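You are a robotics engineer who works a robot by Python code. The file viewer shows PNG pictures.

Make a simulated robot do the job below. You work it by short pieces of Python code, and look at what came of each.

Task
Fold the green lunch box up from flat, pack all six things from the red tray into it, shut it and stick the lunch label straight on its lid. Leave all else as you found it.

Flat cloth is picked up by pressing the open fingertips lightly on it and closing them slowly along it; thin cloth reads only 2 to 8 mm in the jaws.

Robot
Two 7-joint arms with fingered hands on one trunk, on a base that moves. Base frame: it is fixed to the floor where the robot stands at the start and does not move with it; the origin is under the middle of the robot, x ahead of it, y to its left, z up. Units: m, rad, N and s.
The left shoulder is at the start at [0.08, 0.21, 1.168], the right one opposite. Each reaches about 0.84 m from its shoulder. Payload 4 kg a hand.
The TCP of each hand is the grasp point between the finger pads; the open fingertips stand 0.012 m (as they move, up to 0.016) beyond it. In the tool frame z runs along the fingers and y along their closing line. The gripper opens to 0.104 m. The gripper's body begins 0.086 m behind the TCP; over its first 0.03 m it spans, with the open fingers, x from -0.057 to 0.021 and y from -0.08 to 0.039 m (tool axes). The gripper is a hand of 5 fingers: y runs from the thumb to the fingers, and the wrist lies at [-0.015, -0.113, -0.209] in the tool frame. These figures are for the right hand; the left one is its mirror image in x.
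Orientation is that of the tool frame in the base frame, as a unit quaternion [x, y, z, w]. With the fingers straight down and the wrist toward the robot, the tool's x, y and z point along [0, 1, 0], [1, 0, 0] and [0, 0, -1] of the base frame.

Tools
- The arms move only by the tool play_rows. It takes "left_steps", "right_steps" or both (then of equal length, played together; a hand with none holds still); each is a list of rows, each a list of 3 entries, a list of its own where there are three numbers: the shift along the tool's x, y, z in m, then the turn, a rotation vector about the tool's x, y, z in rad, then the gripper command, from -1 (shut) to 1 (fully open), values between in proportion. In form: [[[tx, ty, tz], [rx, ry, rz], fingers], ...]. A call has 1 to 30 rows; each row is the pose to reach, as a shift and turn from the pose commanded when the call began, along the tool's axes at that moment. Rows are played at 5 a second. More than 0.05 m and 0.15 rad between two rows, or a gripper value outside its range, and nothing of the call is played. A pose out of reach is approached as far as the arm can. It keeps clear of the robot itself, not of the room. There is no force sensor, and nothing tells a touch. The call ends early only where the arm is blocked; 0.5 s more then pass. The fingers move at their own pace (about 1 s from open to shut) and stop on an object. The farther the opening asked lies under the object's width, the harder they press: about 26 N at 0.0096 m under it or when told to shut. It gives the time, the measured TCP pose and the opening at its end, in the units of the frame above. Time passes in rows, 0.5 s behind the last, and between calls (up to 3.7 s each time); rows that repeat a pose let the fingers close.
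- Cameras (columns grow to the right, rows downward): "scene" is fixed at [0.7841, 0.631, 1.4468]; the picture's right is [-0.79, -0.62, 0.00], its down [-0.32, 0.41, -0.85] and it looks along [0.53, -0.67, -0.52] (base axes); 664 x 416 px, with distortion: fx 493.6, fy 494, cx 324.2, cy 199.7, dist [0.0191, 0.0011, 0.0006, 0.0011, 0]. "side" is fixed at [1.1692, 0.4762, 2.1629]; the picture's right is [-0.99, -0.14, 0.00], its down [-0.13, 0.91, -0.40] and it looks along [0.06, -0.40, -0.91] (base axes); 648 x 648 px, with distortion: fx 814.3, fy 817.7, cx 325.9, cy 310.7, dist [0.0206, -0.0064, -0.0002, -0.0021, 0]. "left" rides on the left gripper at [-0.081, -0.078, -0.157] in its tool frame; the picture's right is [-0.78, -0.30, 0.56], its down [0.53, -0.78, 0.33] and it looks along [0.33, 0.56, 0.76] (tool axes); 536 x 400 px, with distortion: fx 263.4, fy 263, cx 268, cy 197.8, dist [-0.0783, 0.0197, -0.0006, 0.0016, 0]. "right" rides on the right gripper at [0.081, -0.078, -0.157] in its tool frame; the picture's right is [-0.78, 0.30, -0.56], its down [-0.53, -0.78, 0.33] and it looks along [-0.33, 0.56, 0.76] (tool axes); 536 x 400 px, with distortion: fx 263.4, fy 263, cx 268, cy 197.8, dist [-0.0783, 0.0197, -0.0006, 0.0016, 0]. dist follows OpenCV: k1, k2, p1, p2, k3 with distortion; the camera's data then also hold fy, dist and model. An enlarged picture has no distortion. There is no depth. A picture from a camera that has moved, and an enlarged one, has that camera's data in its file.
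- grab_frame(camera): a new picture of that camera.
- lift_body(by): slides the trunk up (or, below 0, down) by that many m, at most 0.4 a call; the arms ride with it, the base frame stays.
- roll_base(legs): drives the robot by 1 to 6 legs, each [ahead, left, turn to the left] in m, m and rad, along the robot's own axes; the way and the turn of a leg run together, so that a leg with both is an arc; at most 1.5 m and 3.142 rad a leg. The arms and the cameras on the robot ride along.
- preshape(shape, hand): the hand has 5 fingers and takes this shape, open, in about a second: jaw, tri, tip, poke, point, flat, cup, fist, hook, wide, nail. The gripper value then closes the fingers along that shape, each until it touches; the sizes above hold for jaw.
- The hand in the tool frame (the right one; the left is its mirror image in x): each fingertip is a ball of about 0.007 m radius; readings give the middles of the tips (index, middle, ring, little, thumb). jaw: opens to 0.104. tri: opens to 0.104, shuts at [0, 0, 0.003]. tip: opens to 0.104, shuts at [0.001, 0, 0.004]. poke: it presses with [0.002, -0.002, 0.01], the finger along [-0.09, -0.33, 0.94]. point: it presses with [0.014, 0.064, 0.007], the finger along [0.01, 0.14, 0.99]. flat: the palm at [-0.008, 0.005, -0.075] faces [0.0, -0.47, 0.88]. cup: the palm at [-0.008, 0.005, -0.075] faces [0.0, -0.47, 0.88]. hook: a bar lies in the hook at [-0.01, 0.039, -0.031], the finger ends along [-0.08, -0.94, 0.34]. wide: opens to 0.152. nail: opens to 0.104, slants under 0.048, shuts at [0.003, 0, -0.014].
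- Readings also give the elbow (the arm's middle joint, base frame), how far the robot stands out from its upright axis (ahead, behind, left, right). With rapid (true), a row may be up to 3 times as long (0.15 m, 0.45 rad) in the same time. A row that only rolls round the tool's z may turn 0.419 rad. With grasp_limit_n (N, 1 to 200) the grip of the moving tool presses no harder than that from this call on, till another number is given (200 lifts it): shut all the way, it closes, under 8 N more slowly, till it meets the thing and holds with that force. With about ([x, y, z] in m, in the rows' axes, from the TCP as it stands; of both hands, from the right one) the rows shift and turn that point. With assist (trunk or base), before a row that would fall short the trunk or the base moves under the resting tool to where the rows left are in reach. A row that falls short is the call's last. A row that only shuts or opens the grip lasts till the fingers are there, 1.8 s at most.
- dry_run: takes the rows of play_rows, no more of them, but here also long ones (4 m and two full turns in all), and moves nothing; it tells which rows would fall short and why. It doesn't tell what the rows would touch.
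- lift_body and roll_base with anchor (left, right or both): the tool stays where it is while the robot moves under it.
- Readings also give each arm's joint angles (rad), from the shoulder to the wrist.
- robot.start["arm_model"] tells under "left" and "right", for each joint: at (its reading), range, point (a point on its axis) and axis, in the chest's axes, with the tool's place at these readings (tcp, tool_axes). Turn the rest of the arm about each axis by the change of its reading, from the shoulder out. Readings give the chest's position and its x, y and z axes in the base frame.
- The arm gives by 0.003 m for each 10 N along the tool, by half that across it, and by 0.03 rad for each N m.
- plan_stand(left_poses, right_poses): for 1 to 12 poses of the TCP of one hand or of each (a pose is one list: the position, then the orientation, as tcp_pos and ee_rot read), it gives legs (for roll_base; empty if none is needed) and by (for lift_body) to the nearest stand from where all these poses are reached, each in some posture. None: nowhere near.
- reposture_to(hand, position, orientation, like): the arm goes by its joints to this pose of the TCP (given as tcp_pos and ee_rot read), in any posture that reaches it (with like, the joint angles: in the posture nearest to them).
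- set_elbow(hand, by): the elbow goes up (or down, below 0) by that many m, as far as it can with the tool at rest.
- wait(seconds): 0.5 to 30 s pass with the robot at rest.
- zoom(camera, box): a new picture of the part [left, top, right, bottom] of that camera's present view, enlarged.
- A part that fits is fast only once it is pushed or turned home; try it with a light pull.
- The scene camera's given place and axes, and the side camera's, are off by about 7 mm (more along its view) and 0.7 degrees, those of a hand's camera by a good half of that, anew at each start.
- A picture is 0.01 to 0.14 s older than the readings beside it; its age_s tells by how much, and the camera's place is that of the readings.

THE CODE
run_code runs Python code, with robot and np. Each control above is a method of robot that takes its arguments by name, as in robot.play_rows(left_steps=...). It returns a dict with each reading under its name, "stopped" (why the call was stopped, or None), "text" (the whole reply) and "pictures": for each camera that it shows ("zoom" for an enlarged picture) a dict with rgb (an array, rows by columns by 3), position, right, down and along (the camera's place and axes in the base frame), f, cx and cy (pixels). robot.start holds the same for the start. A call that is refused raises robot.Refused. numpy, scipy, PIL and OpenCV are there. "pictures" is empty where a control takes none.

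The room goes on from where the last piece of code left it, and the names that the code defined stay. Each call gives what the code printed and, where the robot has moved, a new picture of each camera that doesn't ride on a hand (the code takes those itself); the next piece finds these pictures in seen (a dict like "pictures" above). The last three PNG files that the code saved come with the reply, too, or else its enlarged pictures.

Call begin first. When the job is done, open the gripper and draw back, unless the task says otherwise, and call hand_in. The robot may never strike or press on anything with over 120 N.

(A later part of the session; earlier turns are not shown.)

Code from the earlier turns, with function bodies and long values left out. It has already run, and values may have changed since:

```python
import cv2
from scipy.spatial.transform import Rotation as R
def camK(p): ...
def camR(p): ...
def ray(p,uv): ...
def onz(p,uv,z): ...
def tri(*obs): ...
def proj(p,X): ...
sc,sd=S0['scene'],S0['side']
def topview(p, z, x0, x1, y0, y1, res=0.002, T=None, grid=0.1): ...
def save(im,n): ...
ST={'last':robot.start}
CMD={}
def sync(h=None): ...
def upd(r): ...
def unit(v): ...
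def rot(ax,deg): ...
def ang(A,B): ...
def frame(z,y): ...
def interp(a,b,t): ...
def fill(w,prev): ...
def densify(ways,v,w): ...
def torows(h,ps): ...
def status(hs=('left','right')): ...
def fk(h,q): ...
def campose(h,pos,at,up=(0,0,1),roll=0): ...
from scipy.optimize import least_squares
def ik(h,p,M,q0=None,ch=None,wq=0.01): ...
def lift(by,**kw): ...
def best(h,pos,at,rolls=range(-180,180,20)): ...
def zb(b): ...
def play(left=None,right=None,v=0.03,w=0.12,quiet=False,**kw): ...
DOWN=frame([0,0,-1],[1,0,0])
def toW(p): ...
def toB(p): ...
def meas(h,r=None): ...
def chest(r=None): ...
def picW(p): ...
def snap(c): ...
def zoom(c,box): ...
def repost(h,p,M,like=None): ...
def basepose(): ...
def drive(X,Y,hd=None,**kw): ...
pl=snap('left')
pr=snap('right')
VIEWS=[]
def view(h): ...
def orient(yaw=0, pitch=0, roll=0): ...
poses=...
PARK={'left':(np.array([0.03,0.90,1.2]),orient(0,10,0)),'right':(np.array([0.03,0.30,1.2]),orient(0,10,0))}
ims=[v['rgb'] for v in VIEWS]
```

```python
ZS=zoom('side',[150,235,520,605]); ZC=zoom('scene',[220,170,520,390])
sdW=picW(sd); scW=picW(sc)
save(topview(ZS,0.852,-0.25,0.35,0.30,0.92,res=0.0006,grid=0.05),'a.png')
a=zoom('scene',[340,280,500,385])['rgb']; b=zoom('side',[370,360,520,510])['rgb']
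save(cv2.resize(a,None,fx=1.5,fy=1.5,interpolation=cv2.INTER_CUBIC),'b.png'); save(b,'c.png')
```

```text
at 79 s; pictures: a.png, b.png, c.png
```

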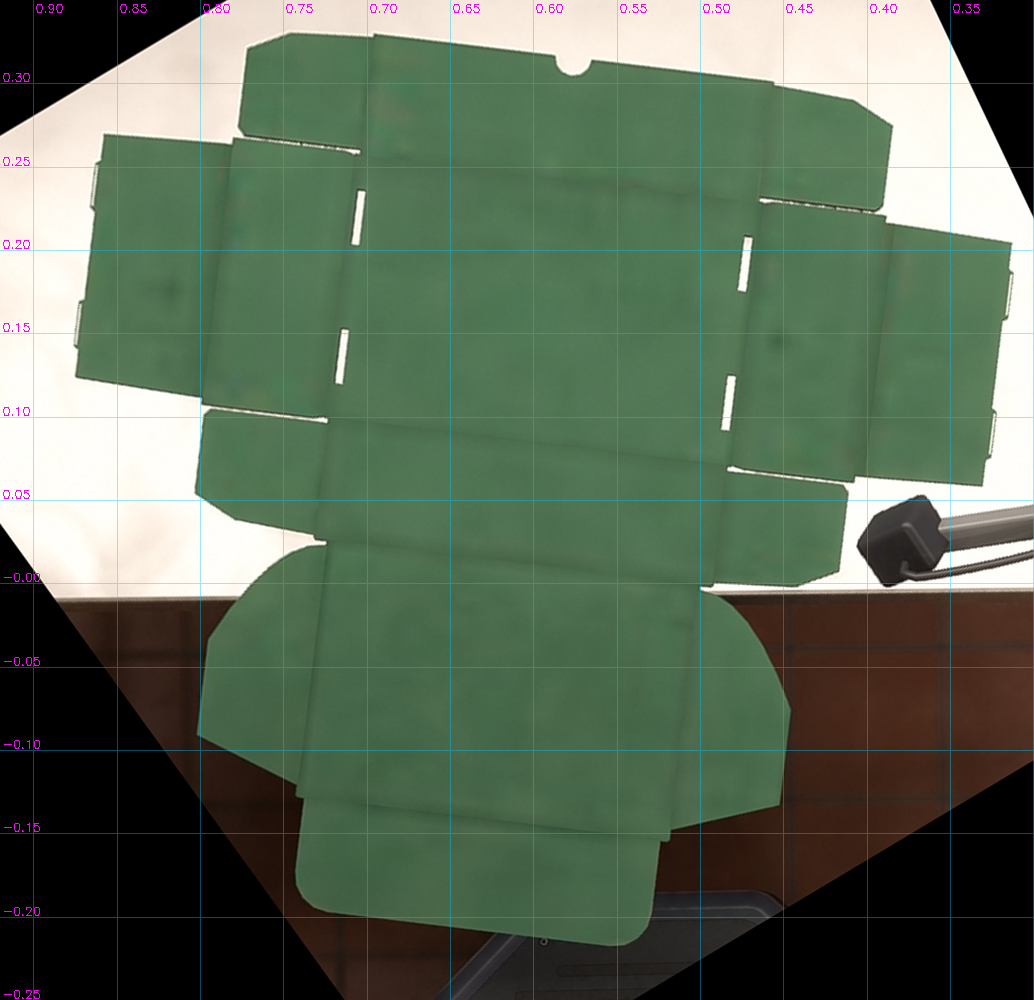

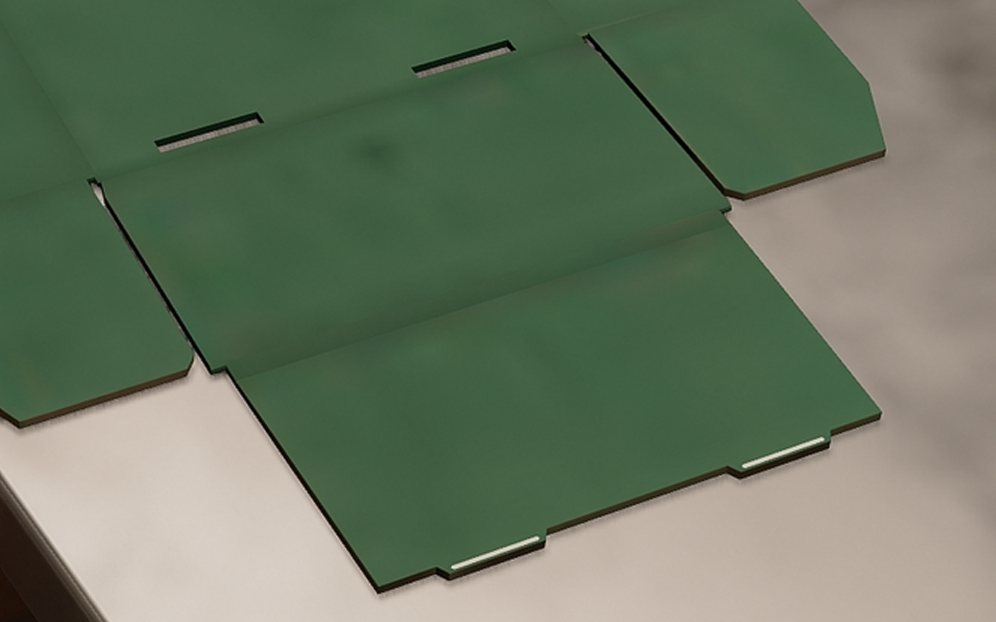

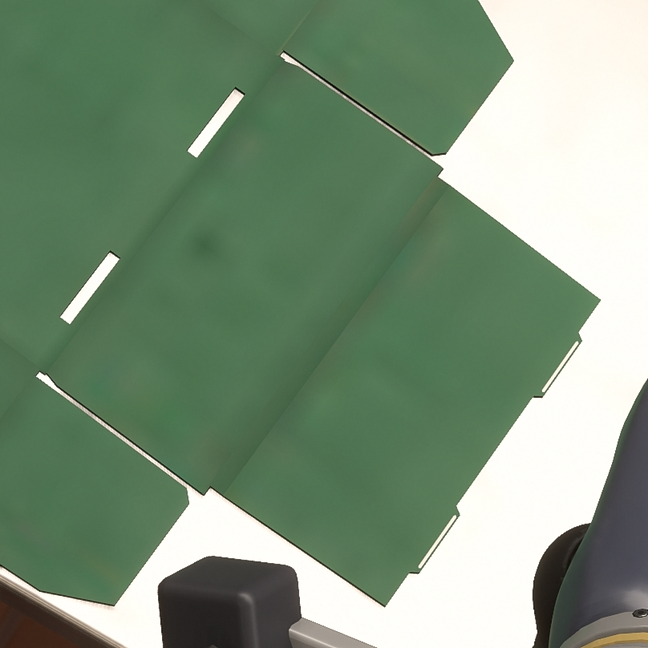

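```python
def green(im):
    f=im.astype(np.float32); return np.clip((f[...,1]-f[...,0])/(f.sum(2)+20)*8,0,1)
def px2W(u,v): return np.array([0.35-v*0.0006,0.92-u*0.0006,0.852])
feat=[px2W(*uv) for uv in [(104,134),(76,376),(1012,243),(982,486),(358,217),(342,356),(745,263),(728,402),(573,66),(270,40),(872,112),(196,492),(843,575),(236,136),(884,214),(203,405),(850,483),(320,545)]]
ALL=[dict(ZS,cam='side'),dict(sdW,cam='side'),dict(ZC,cam='scene'),dict(scW,cam='scene')]+VIEWS
handmask={}
for h in ['left','right']:
    st=np.stack([green(v['rgb']) for v in VIEWS if v['cam']==h])
    m=np.zeros((400,536),np.uint8)
    poly=np.array([(0,245),(40,240),(100,185),(175,138),(215,145),(270,170),(268,200),(232,215),(270,280),(305,295),(320,335),(300,350),(180,295),(120,380),(115,400),(0,400)])
    if h=='right': poly=np.c_[536-poly[:,0],poly[:,1]]
    cv2.fillPoly(m,[poly.astype(np.int32)],255); handmask[h]=m
def patch(p,X,half,res=0.0005):
    im=topview(p,X[2],X[0]-half,X[0]+half,X[1]-half,X[1]+half,res=res,grid=0); n=int(round(2*half/res)); return im[:n,:n]
OBS=[]
for vi,p in enumerate(ALL):
    n=0
    for fi,X in enumerate(feat):
        t=green(patch(ZS,X,0.022))
        w=patch(p,X,0.05)
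        vm=dict(p,rgb=np.dstack([255-handmask[p['cam']]]*3) if p['cam'] in handmask else np.full_like(p['rgb'],255))
        s=cv2.matchTemplate(cv2.GaussianBlur(green(w),(0,0),1.5),cv2.GaussianBlur(t,(0,0),2.5),cv2.TM_CCOEFF_NORMED)
        _,mx,_,loc=cv2.minMaxLoc(s)
        if mx<0.8 or min(loc)<1 or max(loc)>=s.shape[0]-1: continue
        d=(np.array(loc)-56)*0.0005; Xm=X+np.array([-d[1],-d[0],0])
        if patch(vm,Xm,0.022).min()<200: continue
        OBS.append((vi,fi,proj(p,Xm)[0],Xm-X)); n+=1
    ds=np.array([o[3] for o in OBS if o[0]==vi]); print(vi,p['cam'],n,(ds.mean(0)*1000,ds.std(0)*1000) if n else '')
```

```text
0 side 17 (array([1.4118, 1.5   , 0.    ]), array([5.6471, 6.    , 0.    ]))
1 side 17 (array([4.7941, 4.5294, 0.    ]), array([10.3626,  8.7825,  0.    ]))
2 scene 13 (array([ 6.7692, -0.8846,  0.    ]), array([11.898 , 14.6381,  0.    ]))
3 scene 18 (array([10.6944, -0.8889,  0.    ]), array([ 3.3381, 10.5942,  0.    ]))
4 left 10 (array([-2.75,  4.55,  0.  ]), array([11.4439,  7.3091,  0.    ]))
5 left 7 (array([0.8571, 1.    , 0.    ]), array([1.6413, 1.3093, 0.    ]))
6 left 11 (array([3.0909, 0.0909, 0.    ]), array([10.3591, 11.1127,  0.    ]))
7 left 12 (array([-1.5833,  1.125 ,  0.    ]), array([1.6935, 1.3248, 0.    ]))
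8 left 7 (array([ 2.6429, -1.4286,  0.    ]), array([ 8.3696, 10.0691,  0.    ]))
9 right 8 (array([ 9.375 , -4.0625,  0.    ]), array([14.1703, 12.7364,  0.    ]))
10 right 11 (array([-2.5   ,  4.1364,  0.    ]), array([1.0871, 0.71  , 0.    ]))
11 right 12 (array([ 7.0417, -6.7083,  0.    ]), array([12.5291, 12.3262,  0.    ]))
12 right 14 (array([-4.4286,  2.75  ,  0.    ]), array([1.6131, 1.1299, 0.    ]))
13 right 9 (array([1.3889, 1.6667, 0.    ]), array([8.3891, 8.0519, 0.    ]))
at 79 s; pictures: none, as the robot has not moved
```

```python
def gm(im): return cv2.GaussianBlur((cv2.GaussianBlur(green(im),(0,0),1)>0.45).astype(np.float32),(0,0),2)
OBS=[]
for vi,p in enumerate(ALL):
    n=0
    for fi,X in enumerate(feat):
        t=gm(patch(ZS,X,0.022)); w=patch(p,X,0.05)
        vm=dict(p,rgb=np.dstack([255-handmask[p['cam']]]*3) if p['cam'] in handmask else np.full_like(p['rgb'],255))
        s=cv2.matchTemplate(gm(w),t,cv2.TM_SQDIFF)
        if p['cam']!='scene':
            s[:32]=1e9;s[-32:]=1e9;s[:,:32]=1e9;s[:,-32:]=1e9
        mn,_,loc,_=cv2.minMaxLoc(s)
        if mn>0.35*((t-t.mean())**2).sum(): continue
        d=(np.array(loc)-56)*0.0005; Xm=X+np.array([-d[1],-d[0],0])
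        if patch(vm,Xm,0.022).min()<200: continue
        OBS.append((vi,fi,proj(p,Xm)[0],Xm-X)); n+=1
    ds=np.array([o[3] for o in OBS if o[0]==vi]); print(vi,p['cam'],n,(ds.mean(0)*1000,ds.std(0)*1000) if n else '')
CN=['left','right','side','scene']
def corr(p,c):
    # c: shift (camera axes) and turn (camera axes)
    U,_,Vt=np.linalg.svd(camR(p).T); Cm=U@Vt
    q=dict(p); q['position']=np.array(p['position'])+Cm@c[:3]; Cm=Cm@R.from_rotvec(c[3:]).as_matrix()
    q['right'],q['down'],q['along']=Cm.T; return q
extra=[]  # off-plane points seen by the two fixed cameras
for a,b in [((419,75),(324,113)),((583,149),(564,243)),((375,110),(187,38)),((527,289),(514,332)),((394,183),(313,217))]: extra.append((a,b))
def resid(x):
    cs={n:x[6*i:6*i+6] for i,n in enumerate(CN)}; z=x[24]; P=x[25:25+2*len(feat)].reshape(-1,2); pv=x[25+2*len(feat):].reshape(-1,6)
    ps=[corr(p,cs[p['cam']]+(pv[i-4] if i>=4 else 0)) for i,p in enumerate(ALL)]
    r=[]
    for vi in range(len(ALL)):
        for o in [o for o in OBS if o[0]==vi]:
            r+=list((onz(ps[vi],o[2],z)[:2]-P[o[1]])/0.0007)
    for a,b in extra: r+=[tri((ps[3],a),(ps[1],b))[1][0]/0.002*0]
    for n in CN:
        s=0.004 if n in('left','right') else 0.007
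        r+=list(cs[n][:3]/s)+list(cs[n][3:]/(s*1.75))
    r+=list((pv/np.array([0.0005]*3+[0.002]*3)).ravel())
    return np.array(r)
x0=np.r_[np.zeros(24),0.852,np.array(feat)[:,:2].ravel(),np.zeros(6*len(VIEWS))]
sol=least_squares(resid,x0,loss='soft_l1',x_scale=0.003,max_nfev=25)
x=sol.x; print('z',x[24]); 
CC={n:x[6*i:6*i+6] for i,n in enumerate(CN)}
for n in CN: print(n,CC[n][:3]*1000,np.degrees(CC[n][3:]))
print(np.median(np.abs(sol.fun[:2*len(OBS)]))*0.7, (x[25:25+2*len(feat)].reshape(-1,2)-np.array(feat)[:,:2])*1000)
cov=np.linalg.inv(sol.jac.T@sol.jac); print(np.sqrt(np.diag(cov))[:27]*1000)
```

```text
0 side 17 (array([0., 0., 0.]), array([0., 0., 0.]))
1 side 18 (array([0.0556, 0.3889, 0.    ]), array([0.4969, 0.5415, 0.    ]))
2 scene 14 (array([11.3571, -3.9643,  0.    ]), array([2.6954, 5.5853, 0.    ]))
3 scene 16 (array([10.4688, -2.1875,  0.    ]), array([2.1321, 1.9435, 0.    ]))
4 left 10 (array([3.3, 2. , 0. ]), array([1.6462, 1.0954, 0.    ]))
5 left 8 (array([0.6875, 0.8125, 0.    ]), array([1.5996, 1.4348, 0.    ]))
6 left 10 (array([-1.8 ,  0.25,  0.  ]), array([1.8601, 0.9014, 0.    ]))
7 left 13 (array([-1.6154,  1.1538,  0.    ]), array([1.619 , 1.4058, 0.    ]))
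8 left 7 (array([-0.9286,  2.5714,  0.    ]), array([1.1157, 0.9035, 0.    ]))
9 right 9 (array([-4.1111,  7.1667,  0.    ]), array([1.9261, 1.1055, 0.    ]))
10 right 11 (array([-2.5455,  4.1364,  0.    ]), array([1.2332, 0.8814, 0.    ]))
11 right 10 (array([-3.5 ,  2.75,  0.  ]), array([1.9494, 2.1477, 0.    ]))
12 right 13 (array([-4.5   ,  2.8462,  0.    ]), array([1.8605, 1.5736, 0.    ]))
13 right 9 (array([-1.7778,  4.3333,  0.    ]), array([0.9461, 0.9718, 0.    ]))
z 0.8520830483931823
left [0.7802 0.9494 1.1137] [-0.2232  0.0148 -0.2111]
right [-0.5095  0.1916 -0.2822] [-0.1366  0.3748  0.5218]
side [1.8725 0.1699 7.9435] [ 0.0126 -0.1641  0.3832]
scene [-0.8299  7.3751  7.0906] [ 0.3391 -0.6759  0.0517]
0.2333903710899365 [[-0.3221  1.1575]
 [ 1.4095  1.4295]
 [-3.6773  4.9206]
 [-1.054   5.3187]
 [-0.5914  2.2952]
 [-0.1636  2.9123]
 [-2.2215  3.2546]
 [-1.5708  3.6629]
 [-2.5774  2.1414]
 [-1.6929  1.1297]
 [-3.5306  4.0083]
 [ 0.9743  2.5657]
 [-1.088   5.3184]
 [-1.0326  1.2041]
 [-3.3906  4.0264]
 [ 0.914   2.0032]
 [-1.4781  4.9942]
 [ 0.4601  2.3484]]
[1.0973 1.2375 1.5603 2.2099 2.2072 2.5438 1.0236 1.2156 1.4902 2.1456 2.0652 2.5782 4.8736 4.7748 3.9644 3.4576 3.5177 2.6443 2.3397 1.9454 2.8935
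 1.5268 2.5685 1.7435 1.2908 1.2376 1.2123]
at 79 s; pictures: none, as the robot has not moved
```

```python
def snap(c):
    p=corr(picW(robot.grab_frame(camera=c)['pictures'][c]),CC[c]); p['cam']=c; return p
def zoom(c,box):
    p=corr(picW(robot.zoom(camera=c,box=[int(b) for b in box])['pictures']['zoom']),CC[c]); p['cam']=c; return p
SCP=corr(scW,CC['scene']); SDP=corr(sdW,CC['side']); ZS0=corr(ZS,CC['side'])
def zoomat(c,X,half):
    p={'scene':SCP,'side':SDP}.get(c) or snap(c)
    uv=proj(p,X)[0]; d=(np.array(X)-p['position'])@p['along']; hw=max(half*p['f']/d,20); H,Wd=p['rgb'].shape[:2]
    hw=min(hw,Wd/2); hh=hw*H/Wd
    u=np.clip(uv[0],hw,Wd-hw); v=np.clip(uv[1],hh,H-hh)
    return zoom(c,[u-hw,v-hh,u+hw,v+hh])
def shape(h,s):
    r=upd(robot.preshape(shape=s,hand=h)); CMD[h][2]=1.0; return r
P0=np.array([0.02,0.40,1.12]); xd=unit(P0-SCP['position']); zt=unit(np.array([0,0,-1.])-xd*(-xd[2])); M0=np.stack([xd,np.cross(zt,xd),zt],1)
print(ik('right',P0,M0)[:3])
play(right=[(P0,M0)])
HS={}
def toolview(p,pose,xo=0,axis='x'):
    P,M=pose
    if axis=='x': T=lambda Q:P+np.c_[np.full(len(Q),xo),-Q[:,1],-Q[:,0]]@M.T
    return topview(p,0,-0.03,0.17,-0.12,0.10,res=0.0005,T=T,grid=0.02)
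tiles=[]
for s,gs in [('jaw',[1,0,-1]),('nail',[-0.2,-1]),('point',[1]),('poke',[1]),('flat',[1]),('tip',[-1])]:
    shape('right',s)
    for g in gs:
        play(right=[(None,None,g)]*3,quiet=True)
        r=ST['last']; z=zoomat('scene',P0+M0@[0,0,-0.07],0.22); HS[(s,g)]=dict(z=z,pose=meas('right'),tips=np.array(r['right_fingertips']),own=snap('right'))
        print(s,g,r['right_opening'],r['right_fingertips'])
        im=toolview(z,meas('right'),-0.01); cv2.putText(im,f'{s} {g}',(280,390),0,0.7,(255,255,0),2); tiles.append(im[:400,:440])
save(np.vstack([np.hstack(tiles[i:i+3]) for i in (0,3,6)]),'a.png')
```

```text
(array([-0.7073,  0.4894,  0.3193,  1.8242, -1.126 , -1.9871,  0.1697]), np.float64(2.19346188046881e-05), np.float64(0.006113818456600996))
right p [0.0198 0.4014 1.1209] err mm [-0.2  1.4  0.9] deg 0.2 open 0.1037 q [ 0.44  1.61 -1.84  1.84  1.11 -2.01  1.76]
jaw 1 0.1037 [[0.0058, 0.0587, 0.0027], [-0.0106, 0.0587, 0.0042], [-0.0276, 0.0583, 0.0003], [-0.0433, 0.0568, -0.0185], [-0.0003, -0.059, 0.0019]]
jaw 0 0.0517 [[0.0061, 0.0334, 0.0037], [-0.0108, 0.0331, 0.0034], [-0.0268, 0.0337, -0.0005], [-0.0421, 0.0356, -0.012], [0.0008, -0.0339, 0.0029]]
jaw -1 0.0 [[0.0076, 0.0028, 0.0041], [-0.0106, 0.0021, 0.0035], [-0.027, 0.003, -0.0003], [-0.0429, 0.0062, -0.0125], [-0.0006, -0.0008, 0.0011]]
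nail -0.2 0.0414 [[0.0013, 0.0281, -0.014], [-0.0091, -0.0042, -0.0468], [-0.0255, -0.0065, -0.0553], [-0.0353, -0.0085, -0.0612], [0.0012, -0.0288, -0.0149]]
nail -1 0.0 [[0.0045, 0.0031, -0.0142], [-0.0087, -0.0042, -0.0509], [-0.0246, -0.007, -0.058], [-0.0359, -0.0081, -0.0655], [0.002, -0.0072, -0.0149]]
point 1 0.0959 [[0.013, 0.0615, -0.0002], [-0.0106, -0.0071, -0.0581], [-0.0242, -0.01, -0.0627], [-0.0373, -0.01, -0.0674], [0.018, 0.0312, -0.0275]]
poke 1 0.0001 [[0.0017, 0.0017, 0.0031], [-0.0087, -0.0047, -0.0466], [-0.0244, -0.0072, -0.0554], [-0.0367, -0.0089, -0.0621], [0.0059, -0.0022, -0.0406]]
flat 1 0.0001 [[0.0121, 0.097, -0.0252], [-0.0109, 0.1054, -0.0191], [-0.0331, 0.0969, -0.0236], [-0.0545, 0.0735, -0.0333], [0.0409, 0.0558, -0.0475]]
tip -1 0.0001 [[0.0016, 0.0032, 0.0038], [-0.0089, -0.0039, -0.0488], [-0.0251, -0.0077, -0.0553], [-0.0358, -0.0085, -0.0615], [0.0004, -0.0082, 0.0031]]
at 106 s; pictures: scene, side, a.png
```

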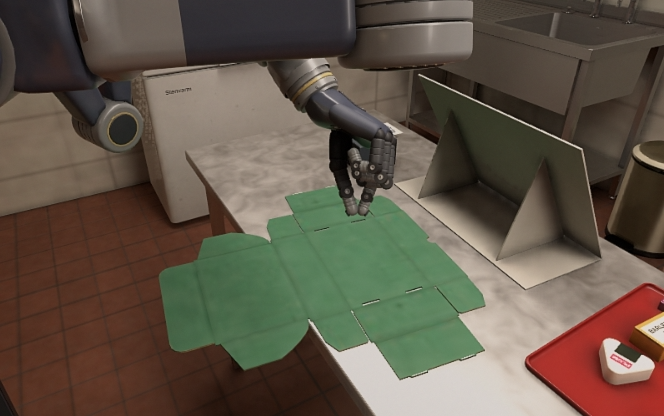

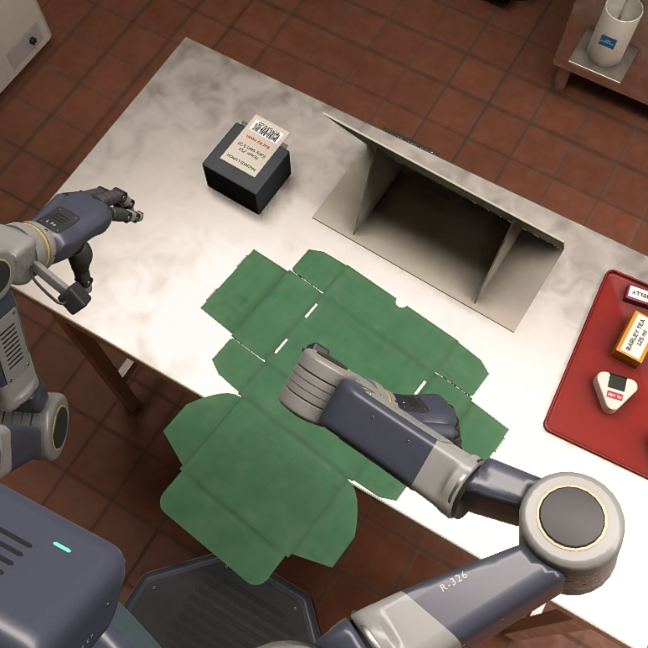

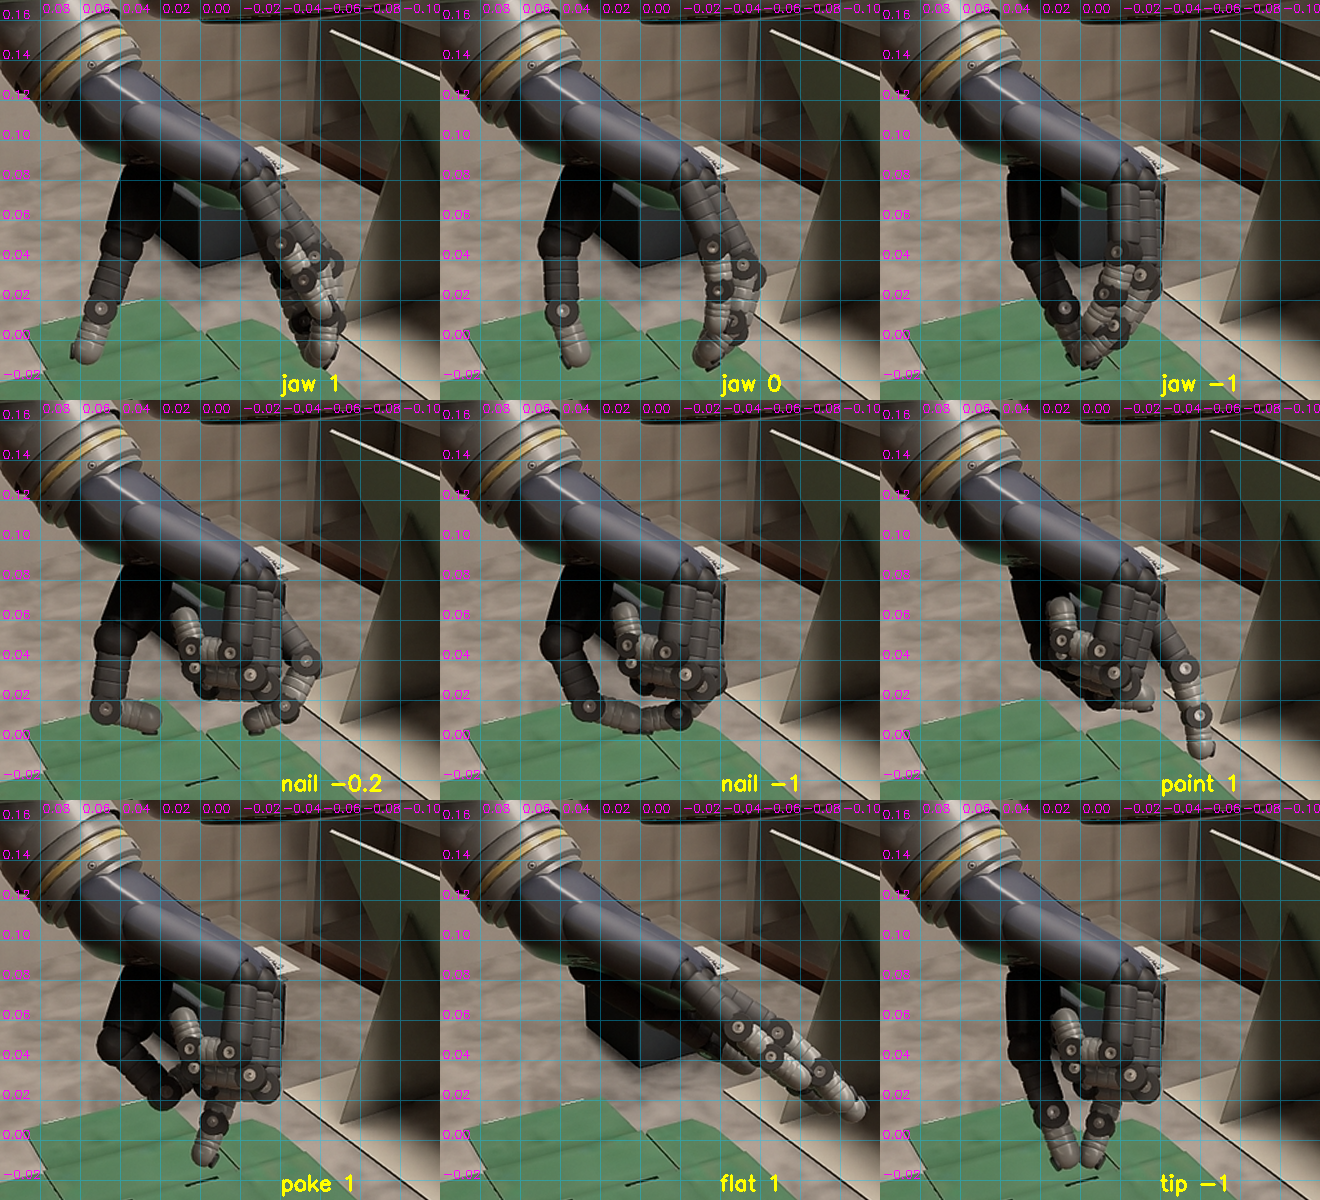

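```python
shape('right','jaw')
play(right=[PARK['right']])
Pf=x[25:25+2*len(feat)].reshape(-1,2)
sl=Pf[4:8]; vdir=unit(sl[0]+sl[1]-sl[2]-sl[3]); yaw0=np.degrees(np.arctan2(-vdir[0],vdir[1])); c0=sl.mean(0); print(c0,yaw0)
def Tbox(c,yaw):
    Rz=rot([0,0,1],yaw); return lambda Q:Q@Rz.T+np.array([c[0],c[1],0])
im=topview(ZS0,0.852,-0.40,0.18,-0.30,0.30,res=0.0005,T=Tbox(c0,yaw0),grid=0.02); save(im,'a.png')
```

```text
right p [0.0283 0.3005 1.2001] err mm [-1.7  0.5  0.1] deg 0.1 open 0.0976 q [ 1.66  1.67 -1.53  2.24  1.11 -0.9   0.81]
[0.1632 0.5971] -7.183134501432235
at 110 s; pictures: scene, side, a.png
```

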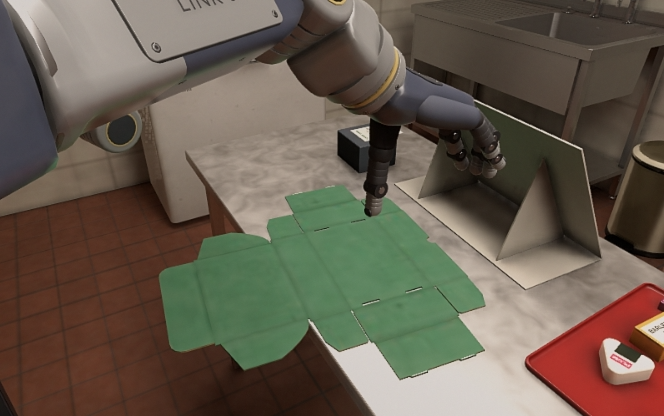

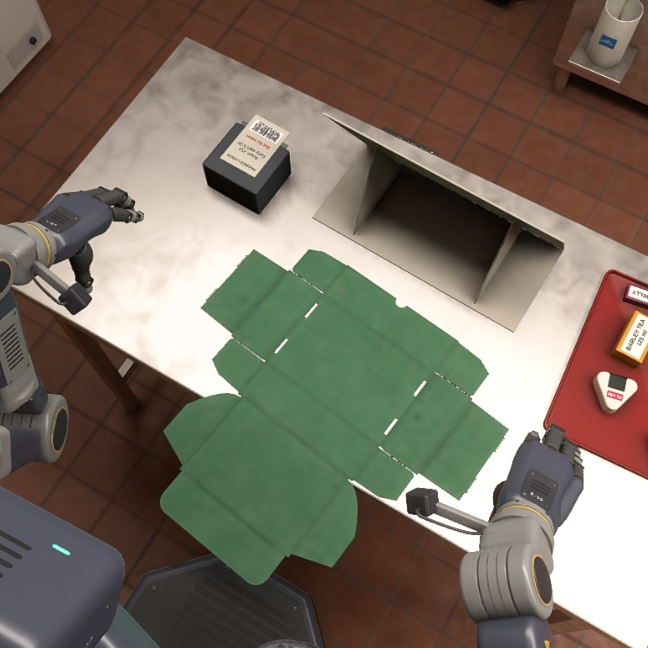

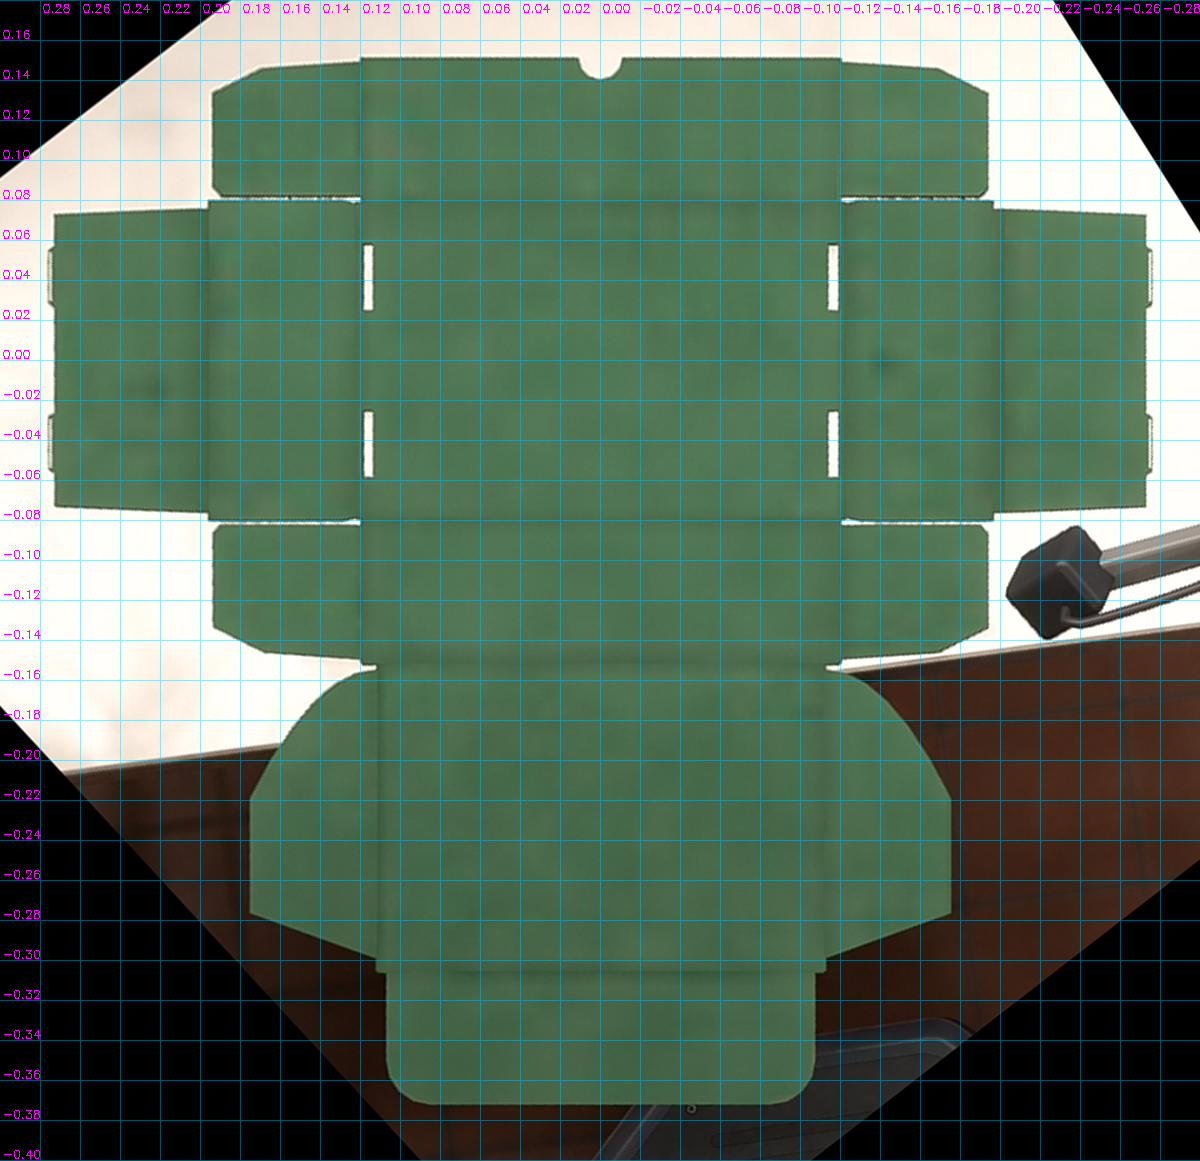

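```python
lib=r'''
ZT=0.850; ZB=0.852
def H4(Rm=np.eye(3),t=(0,0,0)):
    T=np.eye(4);T[:3,:3]=Rm;T[:3,3]=t;return T
def hinge(pt,ax,deg):
    Rm=rot(ax,deg); pt=np.array([pt[0],pt[1],0.]); return H4(Rm,pt-Rm@pt)
def mir(P): return [(a,-b) for a,b in P]
_ear=[(0.082,0.12),(0.149,0.12),(0.146,0.169),(0.133,0.194),(0.086,0.194),(0.082,0.19)]
_earb=[(-a,b) for a,b in _ear]
_wing=[(-0.155,0.112),(-0.158,0.125),(-0.17,0.143),(-0.19,0.159),(-0.22,0.175),(-0.277,0.175),(-0.30,0.112)]
_out=[(-0.08,0.12),(0.08,0.12),(0.08,0.196),(-0.08,0.196)]
_str=[(-0.076,0.196),(0.076,0.196),(0.076,0.203),(-0.076,0.203)]
_inn=[(-0.076,0.203),(0.076,0.203),(0.073,0.273),(-0.073,0.273)]
PAN={'base':(None,None,None,[(-0.08,-0.12),(0.08,-0.12),(0.08,0.12),(-0.08,0.12)]),
'front':('base',(0.08,0),(0,-1,0),[(0.08,-0.12),(0.1515,-0.12),(0.1515,0.12),(0.08,0.12)]),
'back':('base',(-0.08,0),(0,1,0),[(-0.08,-0.12),(-0.1525,-0.12),(-0.1525,0.12),(-0.08,0.12)]),
'lid':('back',(-0.1525,0),(0,1,0),[(-0.1525,-0.112),(-0.307,-0.112),(-0.307,0.112),(-0.1525,0.112)]),
'tuck':('lid',(-0.307,0),(0,1,0),[(-0.307,-0.107),(-0.35,-0.107),(-0.366,-0.1),(-0.373,-0.085),(-0.373,0.085),(-0.366,0.1),(-0.35,0.107),(-0.307,0.107)])}
for s,n,f in ((1,'P',lambda P:P),(-1,'N',mir)):
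    PAN['fe'+n]=('front',(0,s*0.12),(s,0,0),f(_ear)); PAN['be'+n]=('back',(0,s*0.12),(s,0,0),f(_earb))
    PAN['wing'+n]=('lid',(0,s*0.112),(s,0,0),f(_wing))
    PAN['out'+n]=('base',(0,s*0.12),(s,0,0),f(_out)); PAN['str'+n]=('out'+n,(0,s*0.196),(s,0,0),f(_str)); PAN['inn'+n]=('str'+n,(0,s*0.203),(s,0,0),f(_inn))
def boxT(B):
    T={}
    for n,(par,pt,ax,P) in PAN.items():
        if par is None: T[n]=H4(rot([0,0,1],B['yaw'])@rot([0,1,0],B.get('pitch',0))@rot([1,0,0],B.get('roll',0)),(B['x'],B['y'],ZB+B.get('dz',0)))
        else: T[n]=T[par]@hinge(pt,ax,B.get(n,0))
    return T
def bp(B,n,u,v,w=0): return (boxT(B)[n]@np.array([u,v,w,1.]))[:3]
def bR(B,n='base'): return boxT(B)[n][:3,:3]
def polys(B):
    T=boxT(B); return {n:(np.c_[np.array(PAN[n][3]),np.zeros(len(PAN[n][3])),np.ones(len(PAN[n][3]))]@T[n].T)[:,:3] for n in PAN}
def polydist(Q,P):
    P=np.array(P); A=P;Bq=np.roll(P,-1,0); E=Bq-A
    D=Q[:,None,:2]-A[None]; t=np.clip((D*E).sum(2)/(E*E).sum(1),0,1); d=np.linalg.norm(D-t[...,None]*E,axis=2).min(1)
    cr=E[None,:,0]*D[...,1]-E[None,:,1]*D[...,0]; ins=(cr>=0).all(1)|(cr<=0).all(1); d[ins]=0
    return np.hypot(d,Q[:,2]+0.001)-0.001
KN=[(0.009,0.029,-0.083),(-0.011,0.031,-0.083),(-0.030,0.028,-0.084),(-0.047,0.022,-0.085),(0.004,-0.028,-0.088)]
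def _f(x,a): return [(x[i],a[i][0],a[i][1]) for i in range(3)]
XS=[(0.008,0.007,0.006),(-0.011,)*3,(-0.029,-0.028,-0.027),(-0.045,-0.044,-0.043),(0.003,0.001,0)]
JAW={1:[[(0.058,-0.04),(0.063,-0.014),(0.0587,0.003)],[(0.0625,-0.039),(0.066,-0.011),(0.0587,0.004)],[(0.058,-0.042),(0.064,-0.014),(0.0583,0)],[(0.04,-0.049),(0.052,-0.03),(0.057,-0.0185)],[(-0.04,-0.048),(-0.05,-0.016),(-0.059,0.002)]],
0:[[(0.048,-0.036),(0.043,-0.01),(0.0334,0.004)],[(0.055,-0.034),(0.048,-0.008),(0.0331,0.0034)],[(0.0515,-0.0375),(0.047,-0.01),(0.0337,0)],[(0.036,-0.047),(0.039,-0.025),(0.0356,-0.012)],[(-0.039,-0.048),(-0.039,-0.015),(-0.034,0.003)]],
-1:[[(0.026,-0.033),(0.016,-0.008),(0.007,0.004)],[(0.034,-0.03),(0.02,-0.006),(0.007,0.004)],[(0.030,-0.0325),(0.019,-0.008),(0.008,0)],[(0.0185,-0.0445),(0.013,-0.0235),(0.009,-0.012)],[(-0.028,-0.046),(-0.015,-0.015),(-0.008,0.003)]]}
CURL=[[(0.030,-0.028),(0.003,-0.03),(-0.004,-0.047)],[(0.033,-0.026),(0.004,-0.028),(-0.004,-0.047)],[(0.025,-0.033),(-0.002,-0.036),(-0.007,-0.055)],[(0.015,-0.044),(-0.006,-0.047),(-0.0085,-0.061)]]
def fingers(sh,g):
    a,b=(0,1) if g>=0 else (0,-1); J=np.array(JAW[a])*(1-abs(g))+np.array(JAW[b])*abs(g); J=[list(j) for j in J]
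    if sh in('tip','nail','poke','point','fist'): J[1:4]=CURL[1:4]
    if sh=='tri': J[2:4]=CURL[2:4]
    if sh=='nail' and g<0:
        o=0.052*(g+1)/2+0.0075; J[0]=[(o+0.025,-0.037),(o+0.015,-0.016),(o,-0.014)]; J[4]=[(-0.04,-0.048),(-o-0.018,-0.016),(-o,-0.015)]
    if sh=='poke': J[0]=[(0.022,-0.033),(0.006,-0.01),(0.0017,0.003)]; J[4]=[(-0.04,-0.048),(-0.018,-0.024),(-0.002,-0.04)]
    F=[_f(XS[i],J[i]) for i in range(5)]
    if sh=='point': F[0]=[(0.011,0.053,-0.036),(0.012,0.06,-0.012),(0.013,0.0615,0)]; F[4]=[(0.012,-0.015,-0.048),(0.018,0.012,-0.03),(0.018,0.031,-0.0275)]
    if sh=='flat':
        tp=[(0.0121,0.097,-0.0252),(-0.0109,0.1054,-0.0191),(-0.0331,0.0969,-0.0236),(-0.0545,0.0735,-0.0333),(0.0409,0.0558,-0.0475)]
        F=[[np.array(KN[i])+(np.array(tp[i])-KN[i])*t for t in (0.52,0.8,1)] for i in range(5)]
    return [[np.array(KN[i])]+[np.array(p) for p in F[i]] for i in range(5)]
from functools import lru_cache
@lru_cache(None)
def handS(h,sh,g):
    S=[];N=[]
    def cap(a,b,r0,r1,n,k=None):
        a=np.array(a);b=np.array(b); k=k or max(2,int(np.linalg.norm(b-a)/(0.6*min(r0,r1)))+1)
        for t in np.linspace(0,1,k): S.append(np.r_[a+(b-a)*t,r0+(r1-r0)*t]);N.append(n)
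    for i,f in enumerate(fingers(sh,g)):
        n=['index','middle','ring','little','thumb'][i]; rr=[0.0095,0.009,0.008,0.007] if i<4 else [0.014,0.011,0.009,0.007]
        for j in range(3): cap(f[j],f[j+1],rr[j],rr[j+1],n+str(j))
    for xx,xw in((0.008,0.002),(-0.008,-0.008),(-0.026,-0.02),(-0.044,-0.032)): cap((xx,0.022,-0.089),(xw,-0.042,-0.117),0.013,0.021,'palm')
    cap((-0.015,-0.058,-0.137),(-0.015,-0.09,-0.18),0.037,0.04,'flange'); cap((-0.045,-0.113,-0.209),(0.015,-0.113,-0.209),0.05,0.05,'wrist')
    cap((0.015,-0.075,-0.16),(0.086,-0.086,-0.168),0.012,0.012,'stalk'); cap((0.086,-0.086,-0.168),(0.086,-0.086,-0.168),0.026,0.026,'cam',1)
    S=np.array(S)
    if h=='left': S[:,0]*=-1
    return S,np.array(N)
SHP={'left':'jaw','right':'jaw'}
def handW(h,p,M,g,sh=None,pts=None):
    S,N=handS(h,sh or SHP[h],round(float(g),2)); S=np.c_[S[:,:3]@M.T+p,S[:,3]]
    if pts is not None:
        A=[np.r_[pts[5]+(pts[4]-pts[5])*t,0.047] for t in np.linspace(0,1,8)]+[np.r_[pts[4]+(pts[3]-pts[4])*t,0.045+0.015*t] for t in np.linspace(0,1,4)]+[np.r_[pts[3]+(pts[1]-pts[3])*t,0.055] for t in np.linspace(0,1,8)]
        S=np.r_[S,A]; N=np.r_[N,['fore']*8+['elbow']*4+['upper']*8]
    return S,N
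OBST={'table':((0,0.62),(0,1.26),(0.80,ZT)),'stand':((0.365,0.53),(0.37,0.80),(0.85,0.86)),'stand2':((0.40,0.53),(0.37,0.80),(0.85,1.12)),'disp':((0.37,0.55),(0.86,1.02),(0.85,0.93))}
def clear(S,N,B,lim=0.012):
    out={}
    if B is not None:
        T=boxT(B)
        for n in PAN:
            Q=(S[:,:3]-T[n][:3,3])@T[n][:3,:3]; d=polydist(Q,PAN[n][3])-S[:,3]; i=d.argmin()
            if d[i]<lim: out[n]=(str(N[i]),round(d[i]*1000,1))
    for n,b in OBST.items():
        b=np.array(b); d=np.linalg.norm(np.maximum(np.maximum(b[:,0]-S[:,:3],S[:,:3]-b[:,1]),0),axis=1)-S[:,3]; i=d.argmin()
        if d[i]<lim: out[n]=(str(N[i]),round(d[i]*1000,1))
    return out
def between(S1,N1,S2,N2):
    d=np.linalg.norm(S1[:,None,:3]-S2[None,:,:3],axis=2)-S1[:,None,3]-S2[None,:,3]; i,j=np.unravel_index(d.argmin(),d.shape); return str(N1[i]),str(N2[j]),round(d[i,j]*1000)
def fmt(o): return ' '.join(f'{k}:{a}{float(b):+.0f}' for k,(a,b) in o.items())
def check(h,ways,Bs=None,sh=None,q0=None,other=None,lim=0.012,ch=None):
    q=np.array(ST['last'][h+'_joint angles']) if q0 is None else q0; prev=CMD[h]; res=[]
    for i,w in enumerate(ways):
        w=fill(w,prev); prev=w; q,e,a,pts=ik(h,w[0],w[1],q,ch=ch); B=Bs[i] if isinstance(Bs,list) else Bs
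        S,N=handW(h,w[0],w[1],w[2],sh,pts); res.append((S,N,q))
        o=other[i] if isinstance(other,list) else other
        print(i,np.round(w[0],3),'q',np.round(q,2),'' if e<0.001 and a<0.5 else f'MISS {e:.3f} {a:.0f}',fmt(clear(S,N,B,lim)),between(S,N,o[0],o[1]) if o is not None else '')
    return res
def nowS(h):
    c,C=chest(); pts=c+fk(h,ST['last'][h+'_joint angles'])[2]@C.T; p,M=meas(h); return handW(h,p,M,CMD[h][2],None,pts)
def drawbox(p,B,col=(255,255,0),im=None,names=None):
    im=p['rgb'].copy() if im is None else im
    for n,P in polys(B).items():
        if names and n not in names: continue
        Pd=np.concatenate([np.linspace(P[i],P[(i+1)%len(P)],6) for i in range(len(P))])
        c=(Pd-p['position'])@camR(p).T
        ok=(c[:,2]>0.02)&(np.hypot(c[:,0],c[:,1])<1.5*c[:,2]); uv=proj(p,Pd)
        for i in range(len(uv)-1):
            if ok[i] and ok[i+1]: cv2.line(im,tuple(np.round(uv[i]*8).astype(int)),tuple(np.round(uv[i+1]*8).astype(int)),col,1,cv2.LINE_AA,3)
    return im
def drawS(p,S,im=None,col=(0,255,255)):
    im=p['rgb'].copy() if im is None else im; ov=np.zeros(im.shape[:2],np.uint8)
    uv=proj(p,S[:,:3]); d=(S[:,:3]-p['position'])@p['along']
    for a,r,dd in zip(uv,S[:,3],d):
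        if dd>0.03 and np.abs(a).max()<5000: cv2.circle(ov,tuple(np.round(a).astype(int)),int(round(r*p['f']/dd)),255,-1)
    cs,_=cv2.findContours(ov,cv2.RETR_LIST,cv2.CHAIN_APPROX_NONE); cv2.drawContours(im,cs,-1,col,1); return im
def shape(h,s):
    r=upd(robot.preshape(shape=s,hand=h)); CMD[h][2]=1.0; SHP[h]=s; return r
def tipl(h,i,sh=None,g=1):
    t=fingers(sh or SHP[h],g)[i][3].copy()
    if h=='left': t[0]*=-1
    return t
'''
open('lib1.py','w').write(lib); exec(lib)
B=dict(x=c0[0],y=c0[1],yaw=yaw0)
ps,pc=snap('side'),snap('scene')
for p,n in((ps,'a.png'),(pc,'b.png')):
    im=drawbox(p,B)
    for h in('left','right'): im=drawS(p,nowS(h)[0],im)
    save(im,n)
```

```text
at 113 s; pictures: a.png, b.png
```

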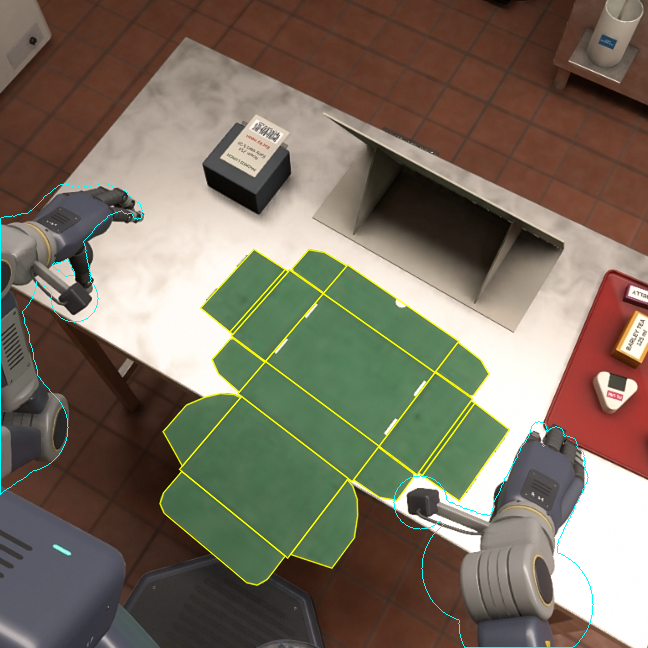

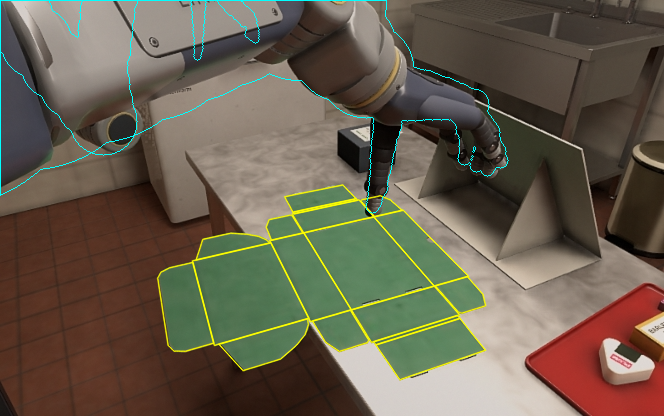

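```python
lib=lib.replace("cap((-0.045,-0.113,-0.209),(0.015,-0.113,-0.209),0.05,0.05,'wrist')","cap((-0.02,-0.113,-0.209),(-0.01,-0.113,-0.209),0.055,0.055,'wrist',2)").replace("0.026,0.026,'cam'","0.023,0.023,'cam'")
exec(lib)
def ch_at(X,Y,z,hd=0): return np.array([X,Y,z]),rot([0,0,1],hd)
def touch(h,M,g,p0,n,B,pan,sh=None,gap=0.0):
    # slide the hand from p0 along n until it is `gap` from the given panels
    T=boxT(B); p=np.array(p0,float)
    for it in range(60):
        S,N=handW(h,p,M,g,sh); d=min((polydist((S[:,:3]-T[k][:3,3])@T[k][:3,:3],PAN[k][3])-S[:,3]).min() for k in pan)-gap
        if abs(d)<1e-4: break
        p=p+n*d
    return p
ch=ch_at(-0.35,0.54,1.25)
Mr=orient(80); pr_=bp(B,'base',0.035,-0.105,0.011)
Bs=[dict(B,back=a) for a in (0,90,110,120,130)]
res=check('right',[(pr_,Mr,1)]*5,Bs,q0=np.array([0.6,1.0,-0.8,1.2,0.3,-1.0,1.2]),ch=ch,lim=0.03)
Ml=rot([0,0,1],B['yaw'])@frame([0,-1,0],[1,0,0])
def lidpush(a,r=0.165,v=0.125,gap=0):
    Bq=dict(B,back=a); n=bR(Bq,'lid')[:,2]
    return touch('left',Ml,-1,bp(Bq,'lid',-0.08-r,v,-0.1),n,Bq,['lid','wingP'],gap=gap)
an=[0,15,30,45,60,75,90,105,120]
res2=check('left',[(lidpush(a),Ml,-1) for a in an],[dict(B,back=a) for a in an],q0=np.array([0.8,0.3,-0.5,1.2,-0.5,-1.0,0]),ch=ch,other=res[0],lim=0.03)
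```

```text
0 [0.185 0.489 0.863] q [ 0.37  0.8  -0.93  1.11  1.15 -1.29 -1.02]  base:middle2+0 front:ring2+11 outN:thumb2+2 strN:thumb2+26 table:middle2+2 
1 [0.185 0.489 0.863] q [ 0.37  0.8  -0.93  1.11  1.15 -1.29 -1.02]  base:middle2+0 front:ring2+11 wingN:cam+4 outN:thumb2+2 strN:thumb2+26 table:middle2+2 
2 [0.185 0.489 0.863] q [ 0.37  0.8  -0.93  1.11  1.15 -1.29 -1.02]  base:middle2+0 front:ring2+11 wingN:stalk-5 outN:thumb2+2 strN:thumb2+26 table:middle2+2 
3 [0.185 0.489 0.863] q [ 0.37  0.8  -0.93  1.11  1.15 -1.29 -1.02]  base:middle2+0 front:ring2+11 lid:palm+20 wingN:flange-10 outN:thumb2+2 strN:thumb2+26 table:middle2+2 
4 [0.185 0.489 0.863] q [ 0.37  0.8  -0.93  1.11  1.15 -1.29 -1.02]  base:middle2+0 front:ring2+11 lid:palm-6 tuck:flange+27 wingN:flange-35 outN:thumb2+2 strN:thumb2+26 table:middle2+2 
0 [-0.064  0.752  0.833] q [-0.72 -0.14  1.55  1.03  1.52 -1.91 -0.57]  lid:index2+7 wingP:index0+0 table:middle0+14 ('middle1', 'index1', 298)
1 [-0.065  0.752  0.869] q [-0.5  -0.22  1.25  1.21  1.67 -1.86 -0.44]  lid:index2+12 wingP:index0+0 table:middle0+16 ('middle1', 'index1', 294)
2 [-0.058  0.751  0.907] q [-0.44 -0.25  1.17  1.36  1.73 -1.83 -0.31]  lid:index2+16 wingP:index0+0 table:palm+15 ('middle1', 'index1', 288)
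3 [-0.042  0.749  0.943] q [-0.45 -0.22  1.2   1.48  1.73 -1.82 -0.17]  lid:index2+18 wingP:index0-0 ('middle1', 'index0', 277)
4 [-0.016  0.746  0.976] q [-0.46 -0.07  1.3   1.55  1.62 -1.89 -0.04]  lid:index2+20 wingP:index0-0 ('ring1', 'index0', 261)
5 [0.018 0.741 1.001] q [-0.31  0.14  1.25  1.57  1.45 -1.99  0.05]  lid:middle1+21 wingP:middle0+0 ('ring1', 'index0', 242)
6 [0.055 0.737 1.017] q [-0.23  0.28  1.16  1.53  1.35 -1.99  0.08]  lid:middle1+22 wingP:middle0-0 ('ring1', 'index0', 224)
7 [0.096 0.731 1.024] q [-0.17  0.4   1.09  1.44  1.24 -1.96  0.07]  lid:ring1+21 wingP:ring0+0 ('ring2', 'index0', 206)
8 [0.137 0.726 1.021] q [-0.12  0.5   1.03  1.31  1.15 -1.9   0.02]  lid:ring1+20 wingP:ring0-0 ('ring2', 'index0', 188)
at 113 s; pictures: none, as the robot has not moved
```

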